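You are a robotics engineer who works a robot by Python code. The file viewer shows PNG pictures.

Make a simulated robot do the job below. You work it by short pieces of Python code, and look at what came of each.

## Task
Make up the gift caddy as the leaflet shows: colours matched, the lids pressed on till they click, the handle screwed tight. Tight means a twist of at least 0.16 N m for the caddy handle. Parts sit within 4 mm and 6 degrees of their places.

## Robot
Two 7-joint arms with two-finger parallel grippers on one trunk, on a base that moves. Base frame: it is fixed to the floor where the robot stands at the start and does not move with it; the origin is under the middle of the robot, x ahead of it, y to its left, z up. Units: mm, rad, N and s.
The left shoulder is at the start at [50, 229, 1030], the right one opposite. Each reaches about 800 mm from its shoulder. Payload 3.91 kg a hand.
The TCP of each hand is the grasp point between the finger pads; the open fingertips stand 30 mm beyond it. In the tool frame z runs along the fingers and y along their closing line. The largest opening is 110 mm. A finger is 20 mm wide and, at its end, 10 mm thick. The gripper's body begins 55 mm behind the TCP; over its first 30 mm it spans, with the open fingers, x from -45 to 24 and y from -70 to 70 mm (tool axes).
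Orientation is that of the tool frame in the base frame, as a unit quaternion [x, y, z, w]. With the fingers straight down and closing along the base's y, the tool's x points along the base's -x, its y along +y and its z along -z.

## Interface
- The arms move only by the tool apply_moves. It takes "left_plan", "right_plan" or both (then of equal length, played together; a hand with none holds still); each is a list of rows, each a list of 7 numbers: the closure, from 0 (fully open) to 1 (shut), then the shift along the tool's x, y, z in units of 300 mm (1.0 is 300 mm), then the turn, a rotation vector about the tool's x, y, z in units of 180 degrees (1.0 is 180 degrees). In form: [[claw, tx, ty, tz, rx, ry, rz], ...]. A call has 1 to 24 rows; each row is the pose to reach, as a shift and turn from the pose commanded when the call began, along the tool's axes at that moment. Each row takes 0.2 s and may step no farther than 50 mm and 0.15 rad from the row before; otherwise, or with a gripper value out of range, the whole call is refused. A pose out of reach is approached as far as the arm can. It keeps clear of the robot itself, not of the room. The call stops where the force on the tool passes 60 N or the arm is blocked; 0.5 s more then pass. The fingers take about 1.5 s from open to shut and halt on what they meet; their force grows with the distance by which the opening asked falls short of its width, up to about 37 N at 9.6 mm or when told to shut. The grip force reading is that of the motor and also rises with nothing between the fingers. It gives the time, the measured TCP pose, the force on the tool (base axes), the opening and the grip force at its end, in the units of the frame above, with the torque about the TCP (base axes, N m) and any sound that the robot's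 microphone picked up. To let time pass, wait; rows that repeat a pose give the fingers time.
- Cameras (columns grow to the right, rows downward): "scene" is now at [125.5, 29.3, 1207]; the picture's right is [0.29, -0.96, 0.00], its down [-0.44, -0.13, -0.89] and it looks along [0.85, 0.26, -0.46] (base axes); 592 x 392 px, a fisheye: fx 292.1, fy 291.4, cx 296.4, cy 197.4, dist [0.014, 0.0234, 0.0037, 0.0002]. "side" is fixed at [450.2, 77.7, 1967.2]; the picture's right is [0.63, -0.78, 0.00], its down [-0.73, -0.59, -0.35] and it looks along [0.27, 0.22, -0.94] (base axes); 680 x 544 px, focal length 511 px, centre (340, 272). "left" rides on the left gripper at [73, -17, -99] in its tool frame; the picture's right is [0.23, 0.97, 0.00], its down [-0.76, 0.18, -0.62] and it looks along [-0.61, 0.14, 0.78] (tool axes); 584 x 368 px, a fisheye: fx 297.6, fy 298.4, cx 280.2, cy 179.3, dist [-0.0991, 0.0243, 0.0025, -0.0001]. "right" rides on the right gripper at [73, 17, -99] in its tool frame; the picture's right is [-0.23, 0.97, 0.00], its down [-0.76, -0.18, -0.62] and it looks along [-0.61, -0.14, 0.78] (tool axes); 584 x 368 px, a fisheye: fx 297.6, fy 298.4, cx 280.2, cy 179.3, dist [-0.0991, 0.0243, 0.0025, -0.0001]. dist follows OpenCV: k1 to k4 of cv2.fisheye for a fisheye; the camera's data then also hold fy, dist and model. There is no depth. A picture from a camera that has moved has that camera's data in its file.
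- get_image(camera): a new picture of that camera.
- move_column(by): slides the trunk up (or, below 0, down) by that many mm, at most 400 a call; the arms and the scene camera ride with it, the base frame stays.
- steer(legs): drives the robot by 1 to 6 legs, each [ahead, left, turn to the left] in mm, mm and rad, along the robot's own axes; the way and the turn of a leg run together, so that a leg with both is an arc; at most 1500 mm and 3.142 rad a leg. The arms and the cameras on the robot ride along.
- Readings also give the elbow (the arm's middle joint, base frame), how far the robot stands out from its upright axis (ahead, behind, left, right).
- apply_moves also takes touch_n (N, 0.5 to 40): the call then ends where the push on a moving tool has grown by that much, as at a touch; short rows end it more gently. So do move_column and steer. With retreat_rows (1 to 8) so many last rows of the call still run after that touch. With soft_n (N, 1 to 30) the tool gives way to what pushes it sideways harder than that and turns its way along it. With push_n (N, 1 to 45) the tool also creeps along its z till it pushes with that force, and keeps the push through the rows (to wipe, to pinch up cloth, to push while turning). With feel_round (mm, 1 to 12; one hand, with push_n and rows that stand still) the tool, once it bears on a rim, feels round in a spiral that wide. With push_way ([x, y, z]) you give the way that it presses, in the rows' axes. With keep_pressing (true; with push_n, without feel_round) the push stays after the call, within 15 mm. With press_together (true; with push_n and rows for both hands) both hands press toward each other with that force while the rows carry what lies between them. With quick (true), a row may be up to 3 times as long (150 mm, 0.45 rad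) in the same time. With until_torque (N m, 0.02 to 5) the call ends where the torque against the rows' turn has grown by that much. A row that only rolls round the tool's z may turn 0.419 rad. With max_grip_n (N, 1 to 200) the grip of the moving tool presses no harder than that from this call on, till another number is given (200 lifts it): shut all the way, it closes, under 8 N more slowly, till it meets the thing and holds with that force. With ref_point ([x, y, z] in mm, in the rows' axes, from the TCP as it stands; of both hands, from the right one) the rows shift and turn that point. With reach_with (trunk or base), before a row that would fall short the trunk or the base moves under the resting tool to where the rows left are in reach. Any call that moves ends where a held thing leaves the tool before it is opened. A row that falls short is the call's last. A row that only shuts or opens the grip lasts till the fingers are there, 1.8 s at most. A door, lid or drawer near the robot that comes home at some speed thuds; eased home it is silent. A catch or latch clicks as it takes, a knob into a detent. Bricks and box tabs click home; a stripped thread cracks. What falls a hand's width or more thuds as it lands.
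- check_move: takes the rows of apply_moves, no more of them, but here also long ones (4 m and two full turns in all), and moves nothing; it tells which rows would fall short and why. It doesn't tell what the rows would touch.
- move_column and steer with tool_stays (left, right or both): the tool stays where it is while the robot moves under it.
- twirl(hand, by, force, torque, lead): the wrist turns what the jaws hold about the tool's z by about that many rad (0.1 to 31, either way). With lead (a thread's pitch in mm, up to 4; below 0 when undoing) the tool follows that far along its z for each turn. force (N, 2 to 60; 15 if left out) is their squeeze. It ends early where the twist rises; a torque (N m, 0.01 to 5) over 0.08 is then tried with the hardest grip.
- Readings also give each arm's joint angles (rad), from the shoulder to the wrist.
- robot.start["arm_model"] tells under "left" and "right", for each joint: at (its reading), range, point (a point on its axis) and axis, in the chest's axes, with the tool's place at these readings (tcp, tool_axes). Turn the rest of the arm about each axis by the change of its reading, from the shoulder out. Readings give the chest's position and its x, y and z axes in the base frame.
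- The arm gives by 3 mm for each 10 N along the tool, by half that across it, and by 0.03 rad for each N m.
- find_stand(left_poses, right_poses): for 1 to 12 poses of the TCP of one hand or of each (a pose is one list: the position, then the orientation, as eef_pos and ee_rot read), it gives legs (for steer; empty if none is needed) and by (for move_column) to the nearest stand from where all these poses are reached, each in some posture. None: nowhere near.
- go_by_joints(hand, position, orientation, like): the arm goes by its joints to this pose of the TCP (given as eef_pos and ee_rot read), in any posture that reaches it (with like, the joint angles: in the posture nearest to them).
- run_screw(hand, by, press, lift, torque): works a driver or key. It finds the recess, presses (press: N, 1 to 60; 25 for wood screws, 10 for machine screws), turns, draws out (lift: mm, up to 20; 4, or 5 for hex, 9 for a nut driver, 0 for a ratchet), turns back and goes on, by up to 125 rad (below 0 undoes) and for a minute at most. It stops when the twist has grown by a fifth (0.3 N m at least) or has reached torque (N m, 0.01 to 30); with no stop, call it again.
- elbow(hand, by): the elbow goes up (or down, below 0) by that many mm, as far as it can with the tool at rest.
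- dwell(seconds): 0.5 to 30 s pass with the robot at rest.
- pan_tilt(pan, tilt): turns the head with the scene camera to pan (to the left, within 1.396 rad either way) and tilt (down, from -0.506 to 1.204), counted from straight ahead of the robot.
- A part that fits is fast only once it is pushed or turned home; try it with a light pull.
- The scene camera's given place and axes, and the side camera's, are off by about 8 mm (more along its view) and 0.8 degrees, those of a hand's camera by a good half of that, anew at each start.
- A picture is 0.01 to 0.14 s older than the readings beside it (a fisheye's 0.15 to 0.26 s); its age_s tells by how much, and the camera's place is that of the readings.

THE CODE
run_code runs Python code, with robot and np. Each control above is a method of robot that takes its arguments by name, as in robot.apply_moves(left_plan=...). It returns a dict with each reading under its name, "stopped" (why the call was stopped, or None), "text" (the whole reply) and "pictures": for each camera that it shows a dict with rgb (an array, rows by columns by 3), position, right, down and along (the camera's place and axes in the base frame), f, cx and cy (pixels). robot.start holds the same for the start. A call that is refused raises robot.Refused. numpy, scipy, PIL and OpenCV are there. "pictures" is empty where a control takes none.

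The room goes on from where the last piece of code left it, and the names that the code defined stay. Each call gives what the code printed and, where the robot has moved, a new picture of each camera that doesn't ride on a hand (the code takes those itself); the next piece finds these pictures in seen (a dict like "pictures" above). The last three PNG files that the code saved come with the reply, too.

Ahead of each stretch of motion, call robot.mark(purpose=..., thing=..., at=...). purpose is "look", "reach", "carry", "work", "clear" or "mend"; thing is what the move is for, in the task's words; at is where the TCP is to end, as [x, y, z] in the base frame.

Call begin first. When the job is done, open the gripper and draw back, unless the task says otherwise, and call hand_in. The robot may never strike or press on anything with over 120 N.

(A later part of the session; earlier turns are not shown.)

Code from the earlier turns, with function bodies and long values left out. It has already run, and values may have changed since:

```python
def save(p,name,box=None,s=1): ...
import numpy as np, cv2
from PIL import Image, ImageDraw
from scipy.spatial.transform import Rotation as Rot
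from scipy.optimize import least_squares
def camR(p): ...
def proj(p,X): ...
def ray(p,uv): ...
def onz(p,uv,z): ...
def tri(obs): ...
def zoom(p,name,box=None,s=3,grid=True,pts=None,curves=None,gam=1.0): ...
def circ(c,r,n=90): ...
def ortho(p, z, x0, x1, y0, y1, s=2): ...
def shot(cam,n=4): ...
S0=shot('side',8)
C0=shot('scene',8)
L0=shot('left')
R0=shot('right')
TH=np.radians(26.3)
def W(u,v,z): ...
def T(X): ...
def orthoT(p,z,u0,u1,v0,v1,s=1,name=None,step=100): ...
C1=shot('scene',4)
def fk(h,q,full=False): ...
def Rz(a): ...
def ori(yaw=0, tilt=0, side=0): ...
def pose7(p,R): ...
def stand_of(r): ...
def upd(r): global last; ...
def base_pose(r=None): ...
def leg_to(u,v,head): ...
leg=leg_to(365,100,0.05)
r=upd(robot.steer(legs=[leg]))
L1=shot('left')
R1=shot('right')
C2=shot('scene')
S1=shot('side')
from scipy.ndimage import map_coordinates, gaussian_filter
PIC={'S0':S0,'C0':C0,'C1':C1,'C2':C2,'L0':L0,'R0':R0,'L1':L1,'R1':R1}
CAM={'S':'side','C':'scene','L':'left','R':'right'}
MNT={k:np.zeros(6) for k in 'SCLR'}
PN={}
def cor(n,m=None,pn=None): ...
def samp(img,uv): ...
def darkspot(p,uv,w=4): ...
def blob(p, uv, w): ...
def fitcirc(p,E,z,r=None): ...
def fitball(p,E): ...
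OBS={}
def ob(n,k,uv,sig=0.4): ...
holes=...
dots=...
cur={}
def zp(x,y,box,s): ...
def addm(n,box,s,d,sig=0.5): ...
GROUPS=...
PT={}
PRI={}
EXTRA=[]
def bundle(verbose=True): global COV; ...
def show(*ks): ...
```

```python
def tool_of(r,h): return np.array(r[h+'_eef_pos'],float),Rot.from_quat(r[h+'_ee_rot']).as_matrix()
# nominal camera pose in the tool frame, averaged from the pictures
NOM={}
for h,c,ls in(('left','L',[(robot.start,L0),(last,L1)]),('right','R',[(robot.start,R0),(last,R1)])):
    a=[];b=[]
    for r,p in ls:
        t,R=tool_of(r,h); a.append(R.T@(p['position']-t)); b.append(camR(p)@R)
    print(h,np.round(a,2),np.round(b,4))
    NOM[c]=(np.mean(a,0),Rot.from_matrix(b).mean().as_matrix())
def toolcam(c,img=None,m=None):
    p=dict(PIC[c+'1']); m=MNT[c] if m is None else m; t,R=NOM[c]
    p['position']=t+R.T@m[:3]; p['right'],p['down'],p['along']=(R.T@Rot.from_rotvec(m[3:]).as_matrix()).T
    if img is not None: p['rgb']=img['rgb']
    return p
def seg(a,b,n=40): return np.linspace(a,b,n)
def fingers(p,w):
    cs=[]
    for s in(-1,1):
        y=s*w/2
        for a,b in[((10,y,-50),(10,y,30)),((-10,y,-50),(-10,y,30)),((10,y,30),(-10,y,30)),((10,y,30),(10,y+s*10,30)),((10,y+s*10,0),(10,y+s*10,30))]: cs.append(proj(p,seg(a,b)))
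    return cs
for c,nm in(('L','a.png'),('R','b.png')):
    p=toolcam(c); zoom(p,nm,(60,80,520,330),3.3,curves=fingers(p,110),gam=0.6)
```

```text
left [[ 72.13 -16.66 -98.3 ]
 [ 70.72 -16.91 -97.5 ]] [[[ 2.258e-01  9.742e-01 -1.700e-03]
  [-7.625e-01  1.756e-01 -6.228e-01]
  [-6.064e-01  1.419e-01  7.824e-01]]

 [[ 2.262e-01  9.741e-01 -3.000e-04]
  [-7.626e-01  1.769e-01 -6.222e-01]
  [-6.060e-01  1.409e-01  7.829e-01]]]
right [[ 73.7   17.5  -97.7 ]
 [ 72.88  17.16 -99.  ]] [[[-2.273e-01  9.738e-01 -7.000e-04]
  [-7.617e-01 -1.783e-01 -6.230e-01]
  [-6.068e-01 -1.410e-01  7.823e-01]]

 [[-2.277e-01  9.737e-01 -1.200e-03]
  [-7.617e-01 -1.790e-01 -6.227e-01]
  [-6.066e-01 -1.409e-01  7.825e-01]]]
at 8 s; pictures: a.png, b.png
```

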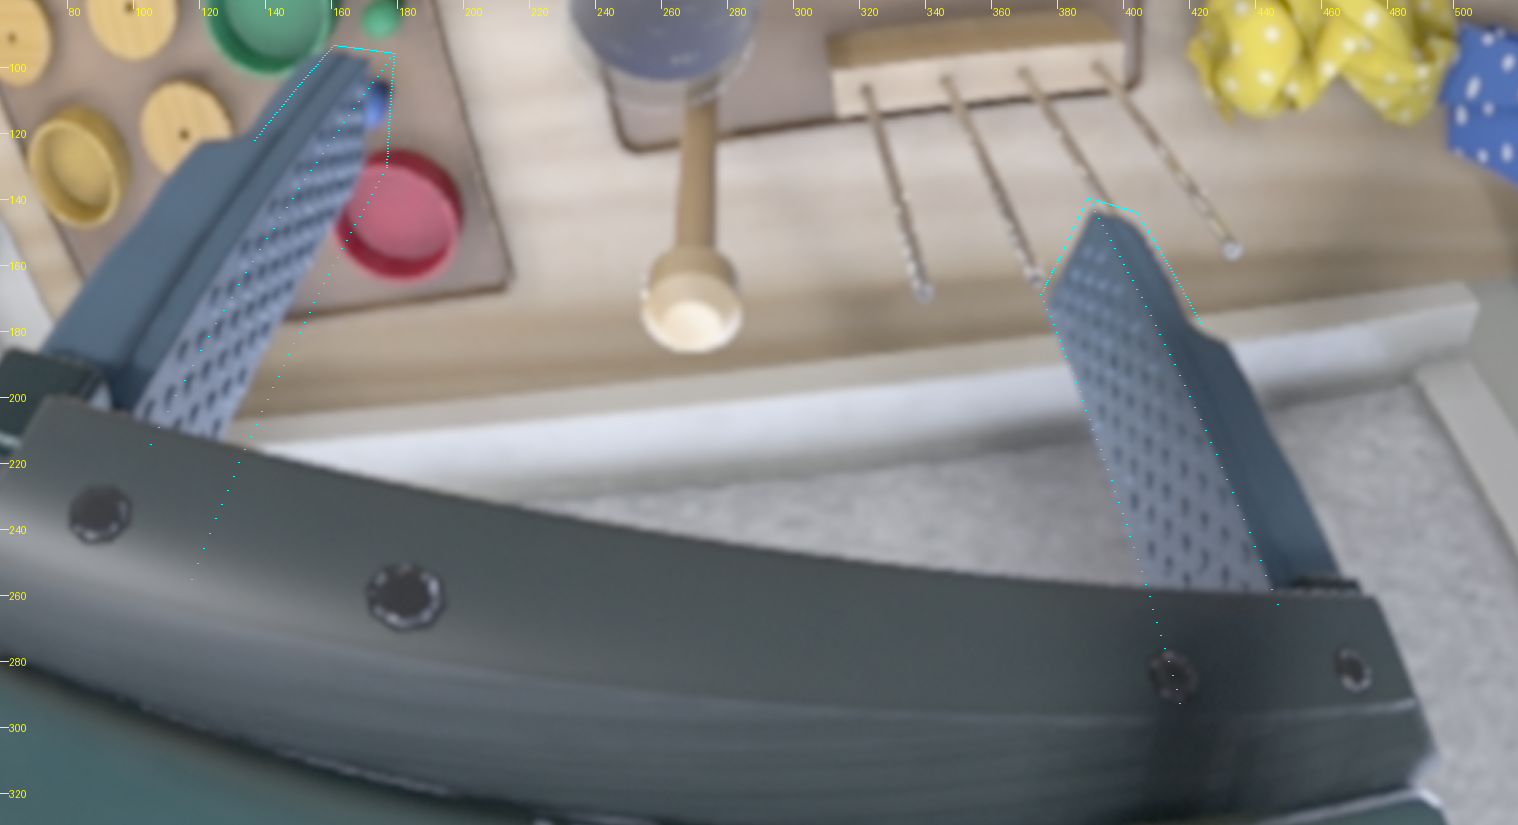

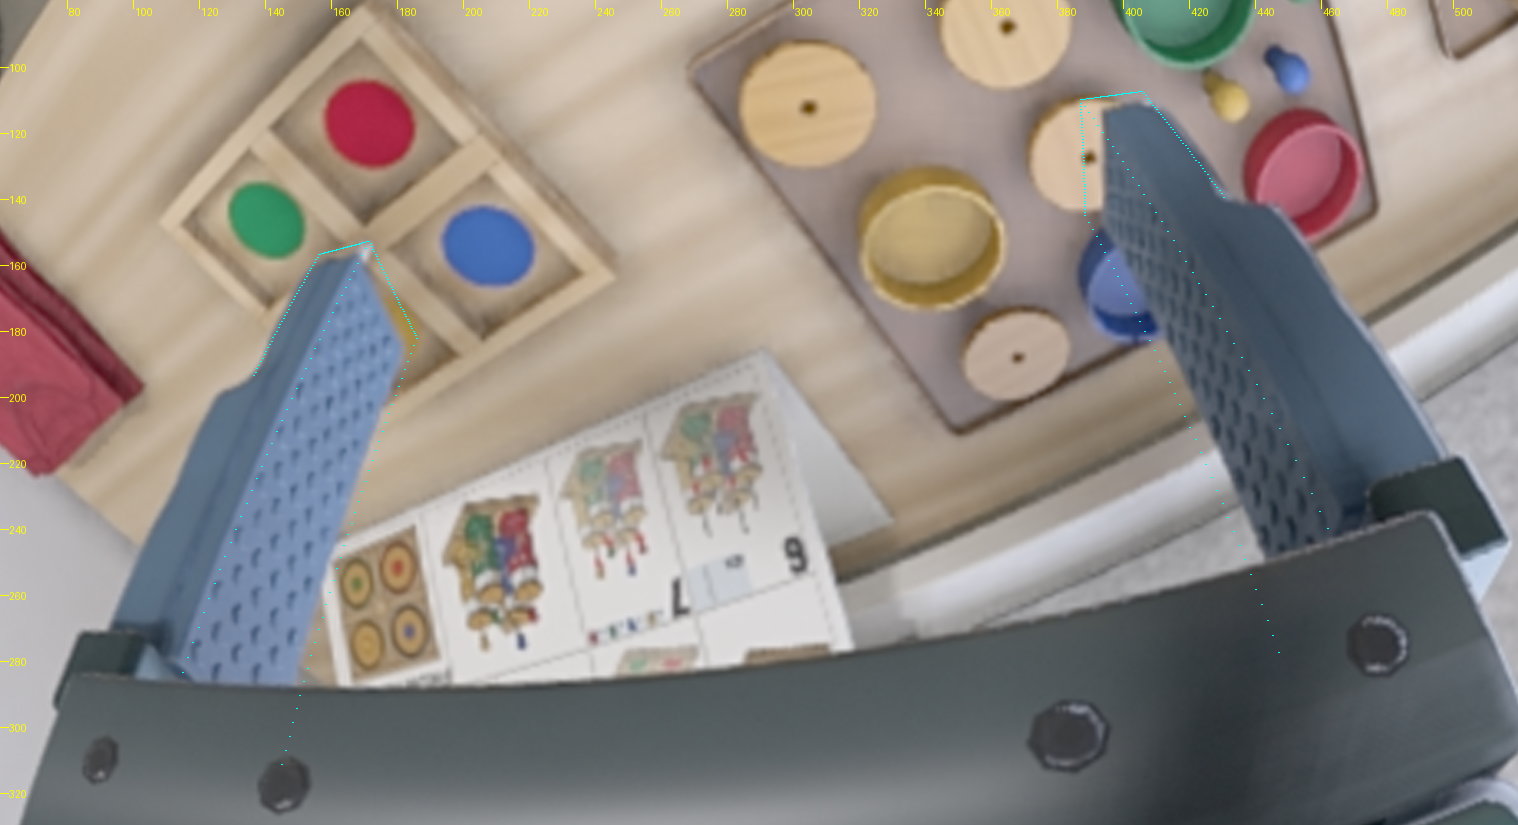

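```python
def mosaic(ims,name,cols=2):
    w=max(i.width for i in ims); h=max(i.height for i in ims); rows=(len(ims)+cols-1)//cols
    m=Image.new('RGB',(w*cols,h*rows))
    for j,i in enumerate(ims): m.paste(i,((j%cols)*w,(j//cols)*h))
    m.save(name)
mosaic([zoom(L0,None,(120,85,190,155),10,gam=.7),zoom(L0,None,(365,130,435,200),10,gam=.7),zoom(R0,None,(125,145,195,215),10,gam=.7),zoom(R0,None,(380,100,450,170),10,gam=.7)],'a.png')
SCR={}
for n,l in(('L1',[(89.7,235.3),(182.3,260.3),(414.7,284),(469.5,282)]),('R1',[(90,309.7),(145.7,317.3),(383.3,302.5),(477,275)])):
    ims=[zoom(PIC[n],None,(int(u)-16,int(v)-16,int(u)+16,int(v)+16),11,gam=.5,pts=[(u,v)]) for u,v in l]; SCR[n]=ims
mosaic(SCR['L1']+SCR['R1'],'b.png',4)
```

```text
at 8 s; pictures: a.png, b.png
```

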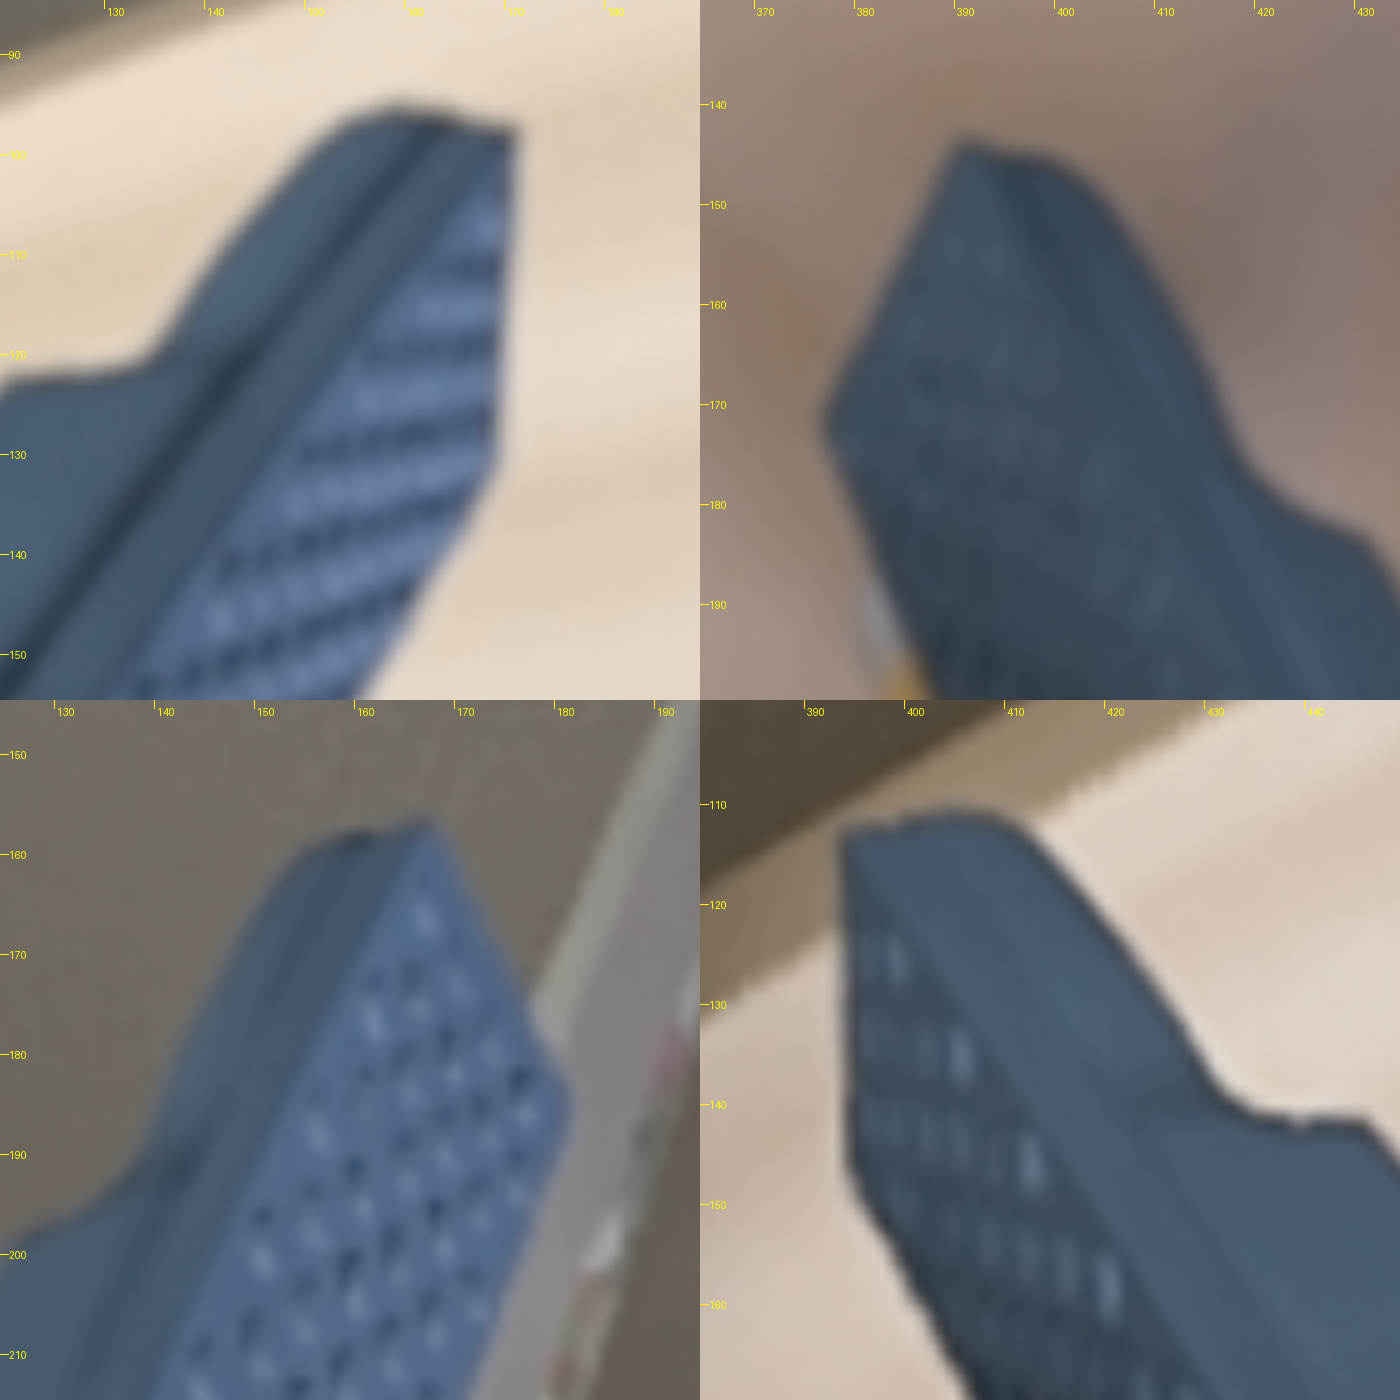

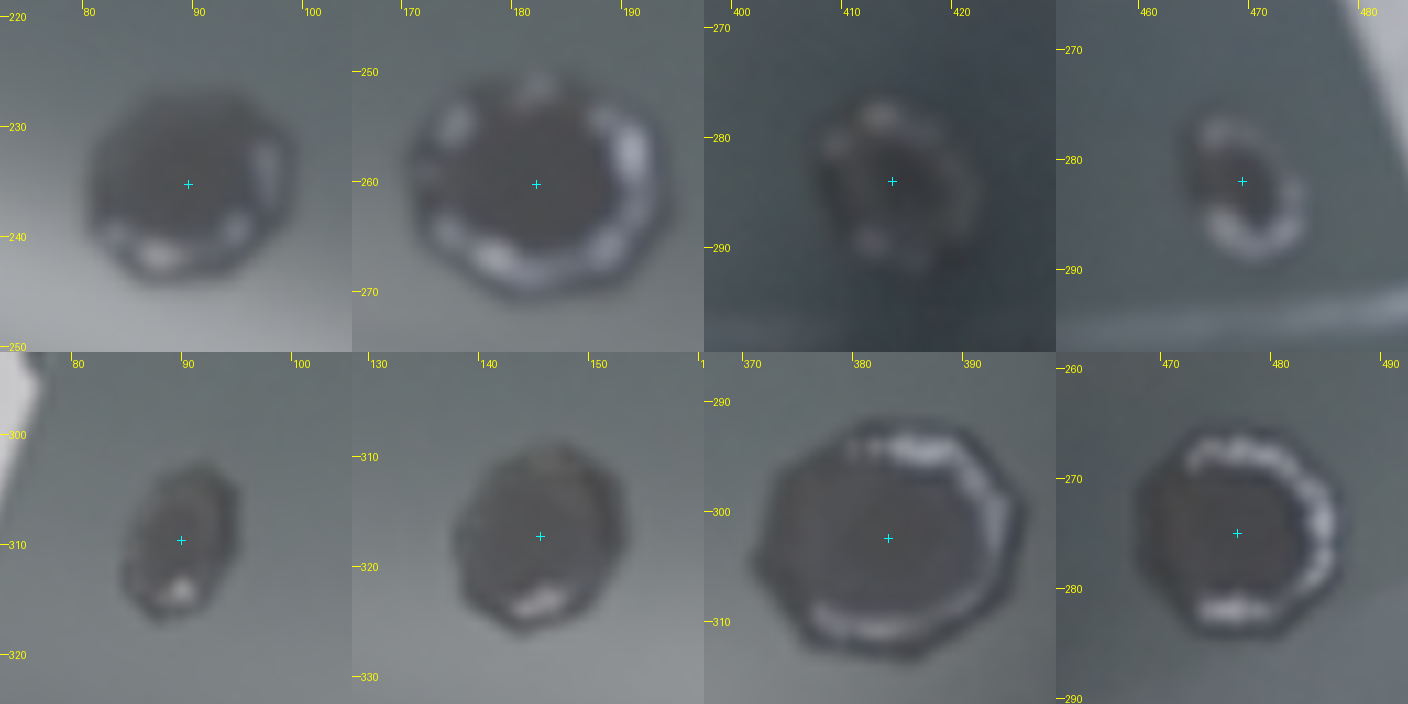

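```python
import inspect
FOB=[] # cam, width, side, near, uv
FOB+=[('L',109.9,-1,1,(171.6,97.0)),('L',109.9,-1,-1,(169.3,131.2)),('L',109.9,1,1,(390.2,142.6)),('L',109.9,1,-1,(376.2,171.5)),
('R',110.1,-1,1,(167.3,156.0)),('R',110.1,-1,-1,(182.2,184.8)),('R',110.1,1,1,(393.2,112.2)),('R',110.1,1,-1,(394.2,147.3))]
SOB={'L':np.array([(89.8,235.4),(182.5,260.4),(414.7,284.2),(469.5,282.2)]),'R':np.array([(90,309.8),(145.7,317.4),(383.2,302.5),(477,275)])}
GP=np.array([10,0,30, 24,-70,30,55, 0,0,0,0,0,0.])
def toolres(m,g):
    out=[(g[:3]-[10,0,30])/[0.5,0.7,0.7],g[7:13]/0.4]
    for j,c in enumerate('LR'):
        p=toolcam(c,m=m[c]); p['position']=p['position']+g[7+3*j:10+3*j]
        f=[o for o in FOB if o[0]==c]
        X=np.array([(nr*g[0],s*(w/2+g[1]),g[2]) for _,w,s,nr,uv in f])
        out.append(((proj(p,X)-np.array([o[4] for o in f]))/0.5).ravel())
        X=np.array([(g[3],y,g[4]) for y in(-g[6],-g[5],g[5],g[6])]); out.append(((proj(p,X)-SOB[c])/0.4).ravel())
    return np.concatenate(out)
def bundle(verbose=True):
    global COV,GP
    keys=sorted({k for n,k in OBS}); pics=sorted({n for n,k in OBS if n[0]!='S'})
    for k in keys:
        if k not in PT:
            o=[(cor(n),OBS[(n,kk)][0]) for n,kk in OBS if kk==k]
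            PT[k]=tri(o)[0] if len(o)>1 else onz(o[0][0],o[0][1],800)
    ki={k:i for i,k in enumerate(keys)}; pi={n:i for i,n in enumerate(pics)}; ci={c:i for i,c in enumerate('SCLR')}
    SM=np.array([[6,6,10,.012,.012,.012],[6,6,10,.012,.012,.012],[3.5,3.5,5,.007,.007,.007],[3.5,3.5,5,.007,.007,.007]])
    SP=np.array([np.array([.6,.6,.6,.0012,.0012,.0012])*(1.5 if n[0]=='C' else 1) for n in pics])
    byp={}
    for (n,k),(uv,s) in OBS.items(): byp.setdefault(n,[]).append((ki[k],*uv,s))
    byp={n:np.array(v) for n,v in byp.items()}
    x0=np.r_[(np.array([MNT[c] for c in 'SCLR'])/SM).ravel(),(np.array([PN.get(n,np.zeros(6)) for n in pics])/SP).ravel(),np.array([PT[k] for k in keys]).ravel(),GP]
    n1=24+6*len(pics); n2=n1+3*len(keys)
    def un(x): return x[:24].reshape(4,6)*SM,x[24:n1].reshape(-1,6)*SP,x[n1:n2].reshape(-1,3),x[n2:]
    def rob(e): return e/(1+(e/2.5)**2)**0.25
    cache={}
    def res(x):
        m,pn,X,g=un(x); out=[x[:n1]]
        for n,a in byp.items():
            q=pn[pi[n]] if n in pi else np.zeros(6); XX=X[a[:,0].astype(int)]; key=np.r_[m[ci[n[0]]],q,XX.ravel()].tobytes()
            if (n,key) not in cache:
                if len(cache)>20000: cache.clear()
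                cache[(n,key)]=rob(((proj(cor(n,m[ci[n[0]]],q),XX)-a[:,1:3])/a[:,3:4]).ravel())
            out.append(cache[(n,key)])
        for gr in GROUPS:
            z=X[[ki[k] for k in gr if k in ki],2]
            if len(z)>1: out.append((z-z.mean())/(1.0 if gr[0]=='k1' else 0.3))
        for k,(val,sg) in PRI.items():
            if k in ki: out.append((X[ki[k]]-val)/np.array(sg))
        key=np.r_[m[2],m[3],g].tobytes()
        if key not in cache: cache[key]=rob(toolres({c:m[ci[c]] for c in ci},g))
        out.append(cache[key])
        return np.concatenate(out)
    x=x0.copy()
    for it in range(8):
        r0=res(x); J=np.empty((len(r0),len(x)))
        for j in range(len(x)):
            y=x.copy(); y[j]+=1e-3; J[:,j]=(res(y)-r0)/1e-3
        H=J.T@J+1e-6*np.eye(len(x)); dx=-np.linalg.solve(H,J.T@r0); a=1
        while a>0.01 and (res(x+a*dx)**2).sum()>(r0**2).sum(): a/=2
        x=x+a*dx
        if abs(a*dx).max()<0.02: break
    m,pn,X,GP=un(x); sd=np.sqrt(np.diag(np.linalg.inv(H)))
    for c in ci: MNT[c]=m[ci[c]]
    for n in pi: PN[n]=pn[pi[n]]
    for k in ki: PT[k]=X[ki[k]]
    COV={k:sd[n1:n2].reshape(-1,3)[ki[k]] for k in ki}
    if verbose:
        print('cost',round((res(x)**2).sum(),1),'dof',len(r0)-len(x0),'GP',GP.round(2))
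        for c in ci: print(c,MNT[c][:3].round(1),np.degrees(MNT[c][3:]).round(2),'sd',(sd[:24].reshape(4,6)*SM)[ci[c]][:3].round(1),np.degrees((sd[:24].reshape(4,6)*SM)[ci[c]][3:]).round(2))
        for (n,k),(uv,sg) in OBS.items():
            e=proj(cor(n),PT[k])[0]-uv
            if np.linalg.norm(e)>3*sg: print('  off',n,k,e.round(1))
bundle(); show(); print(toolres(MNT,GP).round(1))
```

```text
cost 84.6 dof 181 GP [ 9.770e+00  1.210e+00  2.975e+01  2.390e+01 -6.521e+01  2.507e+01
  4.576e+01  1.000e-02  1.100e-01  1.000e-02 -2.000e-02 -1.200e-01
  8.000e-02]
S [ 1.1 -5.2  5.5] [-0.34 -0.2   0.44] sd [3.9 4.  2.3] [0.19 0.18 0.09]
C [  1.2  -8.1 -13.9] [-0.15 -0.26  0.78] sd [1.9 2.  1.8] [0.16 0.15 0.1 ]
L [-1.1 -0.7  2.6] [-0.19  0.18 -0.15] sd [0.5 0.7 1.8] [0.16 0.1  0.06]
R [-0.2 -6.4  7.5] [ 0.22  0.16 -0.5 ] sd [0.5 0.7 1.7] [0.16 0.09 0.06]
db [ 843.6 -306.7  793.1] [1.8 1.  2. ]
dg [ 743.3 -406.1  793. ] [1.7 1.2 2. ]
dr [ 743.7 -306.4  793. ] [1.6 1.  2. ]
dy [ 843.2 -406.6  793.1] [2.  1.3 2. ]
f1 [1026.1  390.8  834.7] [1.9 1.5 2.9]
f2 [1025.8  430.7  834.7] [1.8 1.7 2.9]
f3 [1026.3  471.   834.7] [1.8 1.8 2.9]
f4 [1026.1  511.4  834.7] [1.8 2.  2.9]
k1 [837.4 177.  789.5] [1.5 1.1 2.2]
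k2 [1139.1  168.9  790.8] [2.1 1.3 2.3]
k3 [1130.6 -161.3  789.9] [2.6 1.2 2.3]
k4 [ 828.1 -153.3  789.5] [1.9 1.1 2.3]
knob [1024.1  310.4 1002.3] [1.8 1.1 2.4]
la [892.   -5.7 801.6] [1.5 0.8 2.1]
lb [ 875.  -113.   801.7] [1.6 0.8 2.1]
lc [982.7  -1.7 801.7] [1.7 0.8 2.1]
ld [1085.2  -97.3  801.7] [2.  1.  2.1]
m1 [660.7 258.2 789.6] [1.5 1.2 2.3]
m2 [1061.7  261.5  790.2] [1.8 1.2 2.3]
m3 [1061.4  552.4  789.9] [1.9 2.1 2.4]
m4 [661.1 550.8 789.8] [1.6 2.  2.3]
s1 [1027.1  391.   998.1] [1.7 1.4 2.4]
s2 [1027.3  431.   998.1] [1.7 1.6 2.4]
s3 [1026.7  470.4  998.1] [1.8 2.1 2.4]
s4 [1026.5  511.   998.1] [1.6 2.  2.4]
tb [996.9 130.4 808.4] [1.8 1.2 2.1]
tg [948.3 154.6 808.4] [1.6 1.  2.1]
tr [860.  120.6 808.4] [1.5 0.9 2.1]
ty [992.4  86.9 808.4] [1.8 1.1 2.1]
[-0.5  1.7 -0.4  0.   0.3  0.  -0.  -0.3  0.2  0.2 -0.3  1.   0.2  0.2
 -0.2 -0.1 -0.1 -0.3  0.4 -0.1 -0.2  0.3  0.2 -0.5 -0.2  0.5  0.1 -0.1
  0.8  0.6  0.1  0.1 -0.6 -0.3  0.3  0.   0.4 -0.3 -0.1 -0.2 -0.6]
at 8 s; pictures: none, as the robot has not moved
```

```python
def rings(c,prof,n=70): return [circ([c[0],c[1],z],r,n) for r,z in prof]
def overlay(names,curves3,name,half=45,s=7,cols=2,gam=0.8,center=None):
    ims=[]
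    for n in names:
        p=cor(n); cs=[proj(p,c) for c in curves3]; a=np.vstack(cs) if center is None else proj(p,center); m=(a.min(0)+a.max(0))/2
        hh=half if half else int((a.max(0)-a.min(0)).max()/2+8); ss=s if half else 340/hh
        ims.append(zoom(p,None,(int(m[0])-hh,int(m[1])-hh,int(m[0])+hh,int(m[1])+hh),ss,curves=cs,gam=gam))
    mosaic(ims,name,cols)
k=PT['knob']
overlay(['L1','C2','S0','C0'],rings(k,[(10,k[2]),(16,k[2]-7),(16,k[2]-23),(8,785)],40),'a.png',half=None)
def sq(c,h,z,a):
    P_=[c[:2]+Rz(a)[:2,:2]@np.array(q)*h for q in((1,1),(1,-1),(-1,-1),(-1,1),(1,1))]
    return np.vstack([seg([*P_[i],z],[*P_[i+1],z],30) for i in range(4)])
def caddy():
    c=np.mean([PT[k] for k in('dr','dg','db','dy')],0); d=PT['db']+PT['dy']-PT['dr']-PT['dg']; e=PT['db']+PT['dr']-PT['dy']-PT['dg']
    return c,(np.arctan2(d[1],d[0])+np.arctan2(e[1],e[0])-np.pi/2)/2
cc,ca=caddy(); print(T(cc),np.degrees(ca-TH))
zt=cc[2]+14
overlay(['R1','C2','S0','C0'],[sq(cc,104,zt,ca),sq(cc,104,cc[2]-10,ca)]+[sq(PT[k],41.5,zt,ca) for k in('dr','dg','db','dy')]+rings(cc,[(3,zt),(3,zt+12)],12),'b.png',half=None)
```

```text
[ 793.43570864 -356.45058461  793.05137216] -0.24637635980324069
at 8 s; pictures: a.png, b.png
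```

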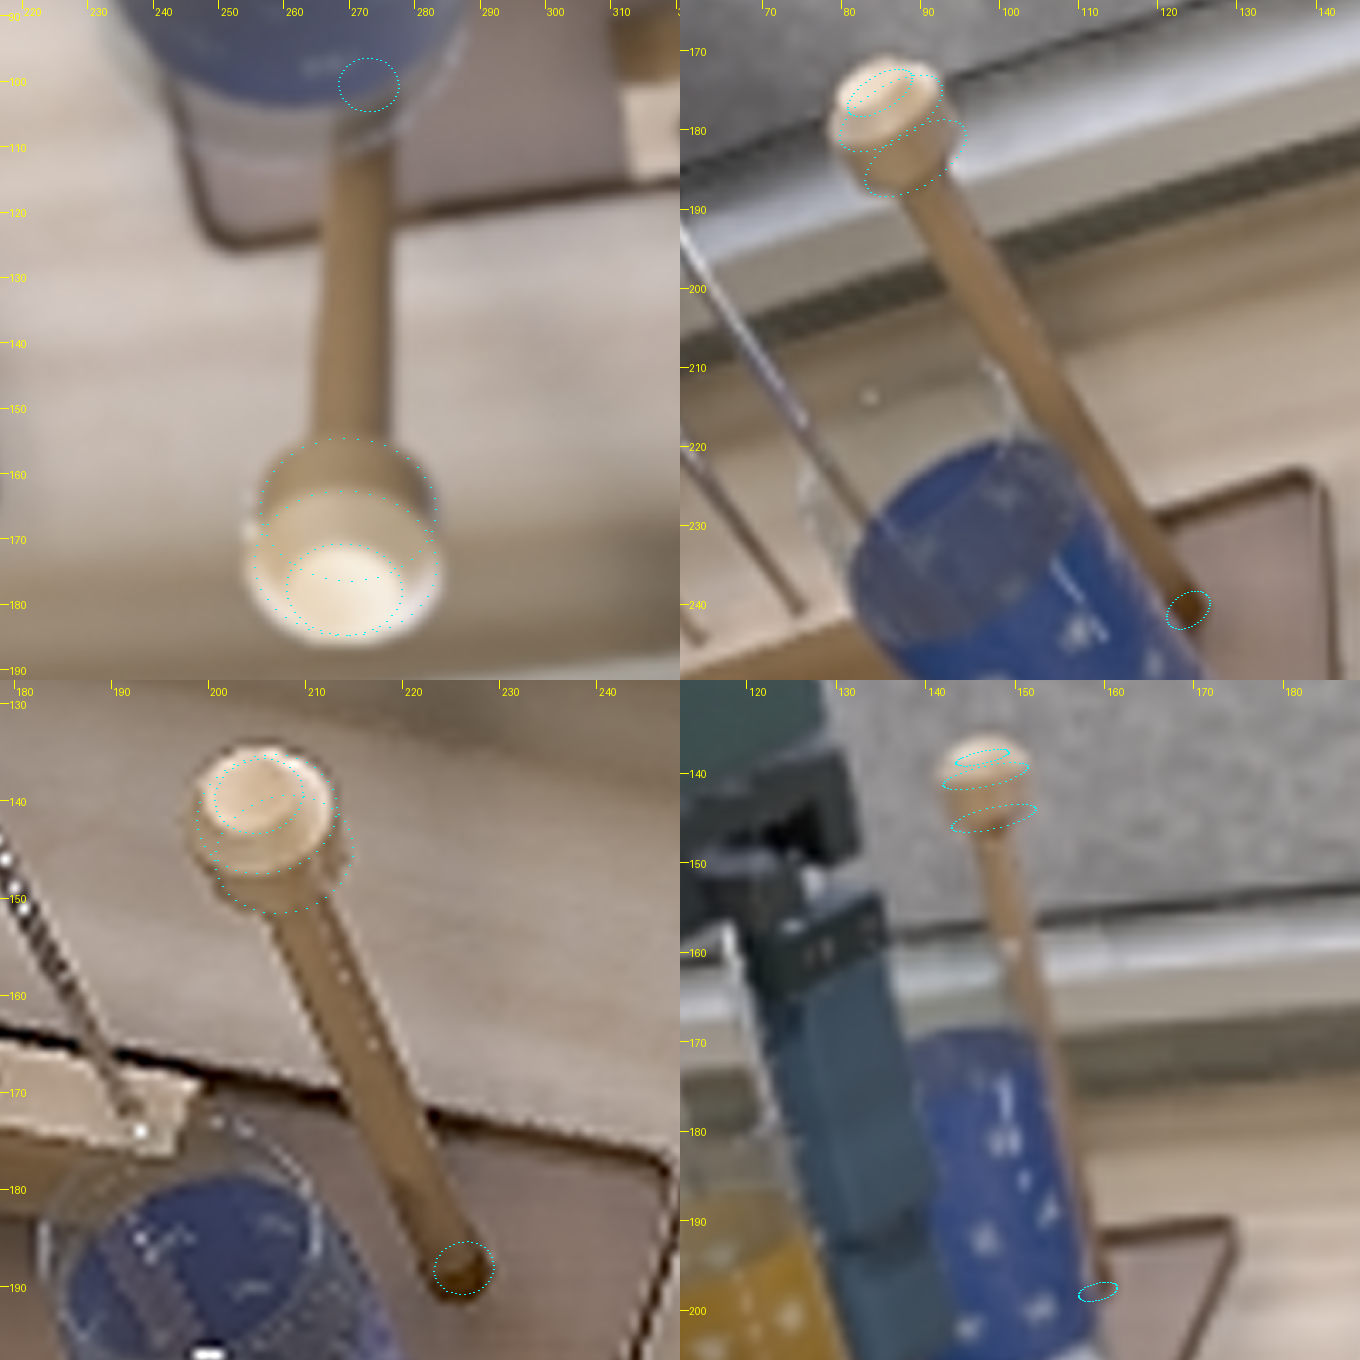

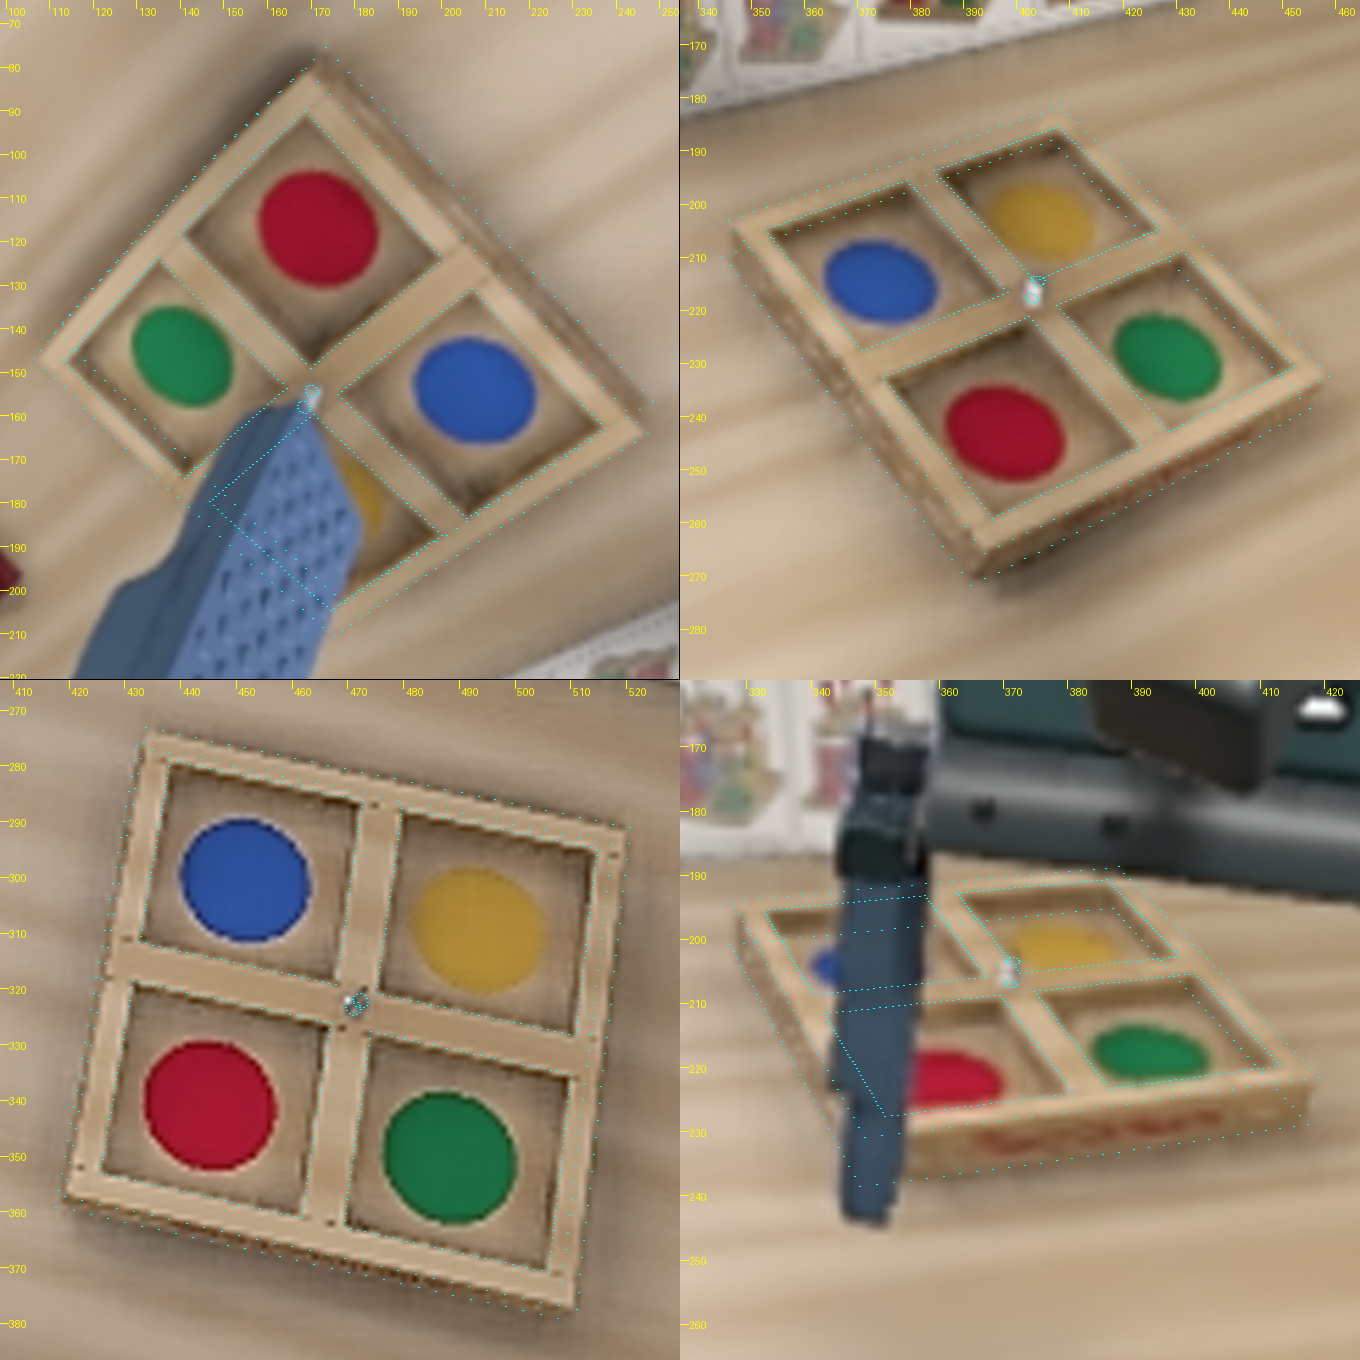

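```python
from scipy.spatial.transform import Slerp
CMD={}; CLAW={'left':0.0,'right':0.0}
def meas(h): return tool_of(last,h)
def sync(*hs):
    for h in hs or('left','right'): CMD[h]=meas(h)
sync()
def cw(w): return float(np.clip(1-w/110,0,1))
def dense(start,wps,c0,blend=60):
    P_=[start[0]]+[np.array(w[0],float) for w in wps]; Rs=[start[1]]; Cs=[c0]
    for w in wps:
        Rs.append(Rs[-1] if len(w)<2 or w[1] is None else w[1]); Cs.append(Cs[-1] if len(w)<3 or w[2] is None else w[2])
    P_=np.array(P_); n=len(P_)-1; sl=Slerp(np.arange(n+1),Rot.from_matrix(np.array(Rs)))
    t=np.linspace(0,n,200*n+1); pos=np.stack([np.interp(t,np.arange(n+1),P_[:,k]) for k in range(3)],1)
    L=np.maximum(np.linalg.norm(np.diff(P_,axis=0),axis=1),1e-6)
    for i in range(1,n):
        b=wps[i-1][3] if len(wps[i-1])>3 else blend
        if b<=0: continue
        fa=min(0.5,b/L[i-1]); fb=min(0.5,b/L[i]); A=P_[i]+(P_[i-1]-P_[i])*fa; B=P_[i]+(P_[i+1]-P_[i])*fb
        m=(t>=i-fa)&(t<=i+fb); s=np.where(t[m]<i,0.5*(t[m]-(i-fa))/fa,0.5+0.5*(t[m]-i)/fb)[:,None]
        pos[m]=(1-s)**2*A+2*s*(1-s)*P_[i]+s**2*B
    return t,pos,sl,np.interp(t,np.arange(n+1),Cs)
def path(h,wps,step=44,astep=0.135,n=None,start=None,c0=None):
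    t,pos,sl,cl=dense(start or CMD[h],wps,CLAW[h] if c0 is None else c0); R=sl(t)
    ds=np.maximum(np.linalg.norm(np.diff(pos,axis=0),axis=1)/step,(R[:-1].inv()*R[1:]).magnitude()/astep)+1e-7
    s=np.r_[0,np.cumsum(ds)]; S=s[-1]
    N=n or max(int(np.ceil(S+1.3)),2 if S>0.25 else 1)
    if N>=4: v=np.ones(N); v[0]=.55; v[-1]=.35; v[-2]=.8
    elif N==3: v=np.array([.7,1,.5])
    elif N==2: v=np.array([1,.7])
    else: v=np.ones(1)
    ss=np.cumsum(v)/v.sum()*S; tt=np.clip(np.interp(ss,s,t),0,t[-1]); tt[-1]=t[-1]
    pp=np.stack([np.interp(tt,t,pos[:,k]) for k in range(3)],1)
    return [(p,R_,c) for p,R_,c in zip(pp,sl(tt).as_matrix(),np.interp(tt,t,cl))]
def rows_of(h,poses):
    p0,R0=CMD[h]
    return [[float(np.clip(c,0,1)),*map(float,R0.T@(p-p0)/300),*map(float,Rot.from_matrix(R0.T@R).as_rotvec()/np.pi)] for p,R,c in poses]
def brief(r,hs):
    s='t=%.1f stop=%s'%(r['time_s'],r['stopped'])
    for h in hs:
        p,R=tool_of(r,h); e=Rot.from_matrix(R@CMD[h][1].T).as_rotvec()
        s+='\n %s T%s err%s rot%s F%s Tq%s w=%.1f g=%.1f q%s'%(h,T(p).round(1),T(p-CMD[h][0]).round(1),np.degrees(T(e)).round(2),T(r[h+'_contact_force']).round(1),T(r[h+'_wrist_torque']).round(2),r[h+'_width'],r[h+'_finger_force'],np.round(r[h+'_joint angles'],2))
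    known=('time_s','left_','right_','trunk travel','robot x','stands out','chest ','head pan')
    for l in r['text'].split('\n'):
        if not l.startswith(known): s+='\n  >> '+l
    print(s)
def run(plans,quiet=False,**kw):
    N=len(next(iter(plans.values()))); k=int(np.ceil(N/24)); cut=np.linspace(0,N,k+1).round().astype(int)
    for a,b in zip(cut[:-1],cut[1:]):
        r=upd(robot.apply_moves(**{h+'_plan':rows_of(h,p[a:b]) for h,p in plans.items()},**kw))
        for h,p in plans.items():
            CLAW[h]=p[b-1][2]; CMD[h]=(p[b-1][0],p[b-1][1])
        if r['stopped'] or not quiet or b==N: brief(r,plans)
        if r['stopped']:
            sync(*plans); break
    return r
def go(h,wps,step=44,astep=0.135,n=None,**kw): return run({h:path(h,wps,step,astep,n)},**kw)
def both(l,r_,step=44,astep=0.135):
    N=max(len(path('left',l,step,astep)),len(path('right',r_,step,astep)))
    return {'left':path('left',l,step,astep,N),'right':path('right',r_,step,astep,N)}
def chk(plans):
    d={}
    for h,p in plans.items():
        idx=np.unique(np.linspace(0,len(p)-1,min(len(p),24)).round().astype(int)); d[h+'_plan']=rows_of(h,[p[i] for i in idx])
    print(robot.check_move(**d)['text'])
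def grip(h,c,**kw): return run({h:[(CMD[h][0],CMD[h][1],c)]},**kw)
def boxpts(x0,x1,y0,y1,z0,z1,d=6):
    g=[np.linspace(a,b,max(2,int(abs(b-a)/d)+1)) for a,b in((x0,x1),(y0,y1),(z0,z1))]
    X=np.stack(np.meshgrid(*g,indexing='ij'),-1); m=np.ones(X.shape[:3],bool); m[1:-1,1:-1,1:-1]=False; return X[m]
def boxedges(x0,x1,y0,y1,z0,z1):
    import itertools; c=list(itertools.product((x0,x1),(y0,y1),(z0,z1)))
    return np.vstack([seg(a,b,25) for i,a in enumerate(c) for b in c[i+1:] if sum(p!=q for p,q in zip(a,b))==1])
t_,R_=meas('right')
loc=[boxedges(-45,24,-70,70,-85,-55),boxedges(-30,30,-60,60,-125,-85),boxedges(62,102,-3,37,-130,-88),circ([0,0,-135],45),circ([0,0,-190],55)]
ims=[]
for n,p in(('C2',cor('C2')),('S0',{**cor('S0'),'rgb':S1['rgb']})):
    cs=[proj(p,l@R_.T+t_) for l in loc]; m=np.vstack(cs).mean(0).astype(int)
    ims.append(zoom(p,None,(m[0]-90,m[1]-80,m[0]+90,m[1]+100),4,curves=cs,gam=.6))
t_,R_=tool_of(robot.start,'right')
for n in('C0','S0'):
    p=cor(n); cs=[proj(p,l@R_.T+t_) for l in loc]; m=np.vstack(cs).mean(0).astype(int)
    ims.append(zoom(p,None,(m[0]-90,m[1]-110,m[0]+90,m[1]+70),4,curves=cs,gam=.6))
mosaic(ims,'a.png')
k=PT['knob']; Rh=ori(-15)
pl={'left':path('left',[(k+[0,0,75]+W(-25,0,0),Rh,cw(62)),(k+[0,0,55],Rh)])}
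chk(pl); chk({'left':path('left',[(k+[0,0,55],Rh,cw(62)),(k+[0,0,-15],Rh)])})
```

```text
every row is in reach
every row is in reach
at 8 s; pictures: scene, side, a.png
```

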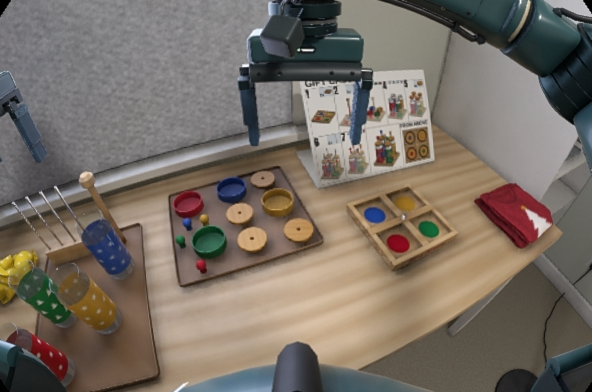

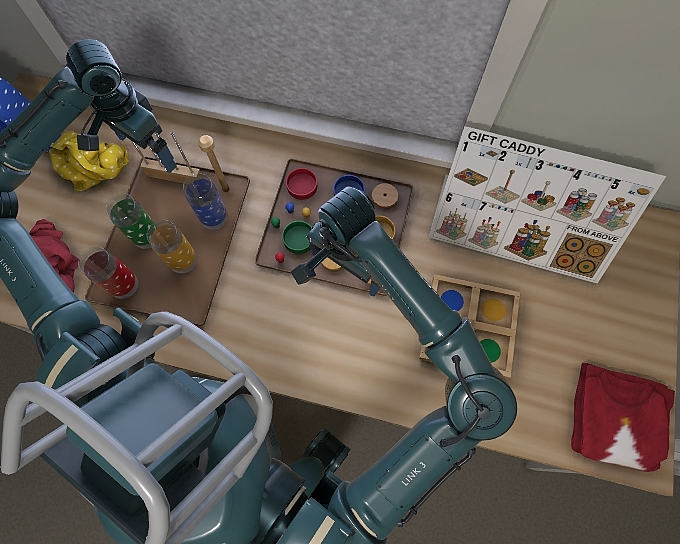

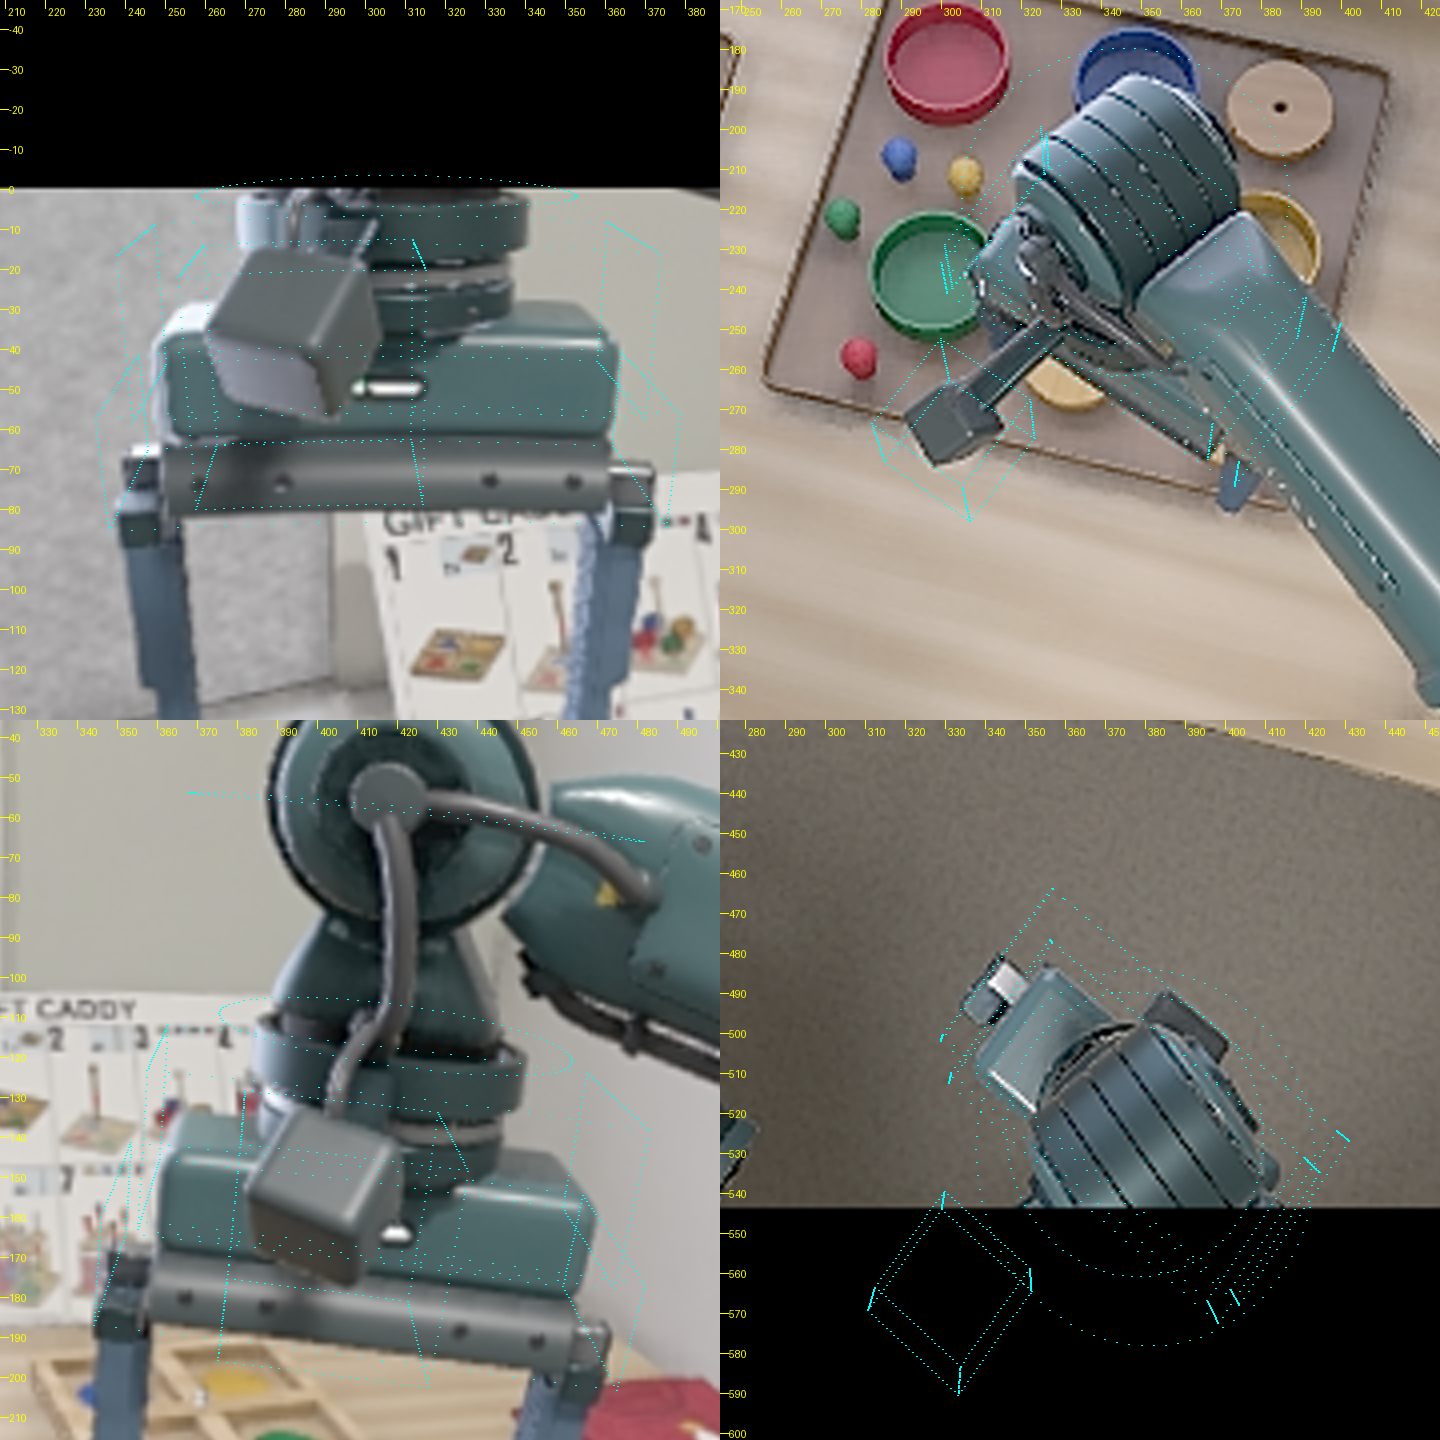

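```python
cnt={'L':2,'R':2,'C':3,'S':1}; RD={}
def take(c,n=3):
    nm=c+str(cnt[c]); cnt[c]+=1; PIC[nm]=shot(CAM[c],n); RD[nm]=last; return nm
RD.update(L1=last,R1=last,L0=robot.start,R0=robot.start)
robot.mark(purpose='reach',thing='caddy handle',at=list(k+[0,0,-15]))
r=run(pl)
n=take('L'); print(n)
p=cor(n); keys=[k_ for k_ in PT]
zoom(p,'a.png',(60,0,520,300),3.2,pts=proj(p,[PT[k_] for k_ in keys]),curves=[proj(p,c) for c in rings(k,[(10,k[2]),(16.5,k[2]-7),(16.5,k[2]-23),(8,783)],60)],gam=.8)
```

```text
t=9.4 stop=None
 left T[1024.4  309.3 1056.2] err[ 0.3 -1.  -1.1] rot[-0.21  0.08 -0.39] F[-1.1 -0.   0.3] Tq[ 0.01 -0.02  0.03] w=62.7 g=0.0 q[ 2.    0.97 -1.95  1.17  1.8  -1.64  0.3 ]
  >> left joints allow a turn about the tool's z of: [3.316, -2.618]
L2
at 9 s; pictures: scene, side, a.png
```

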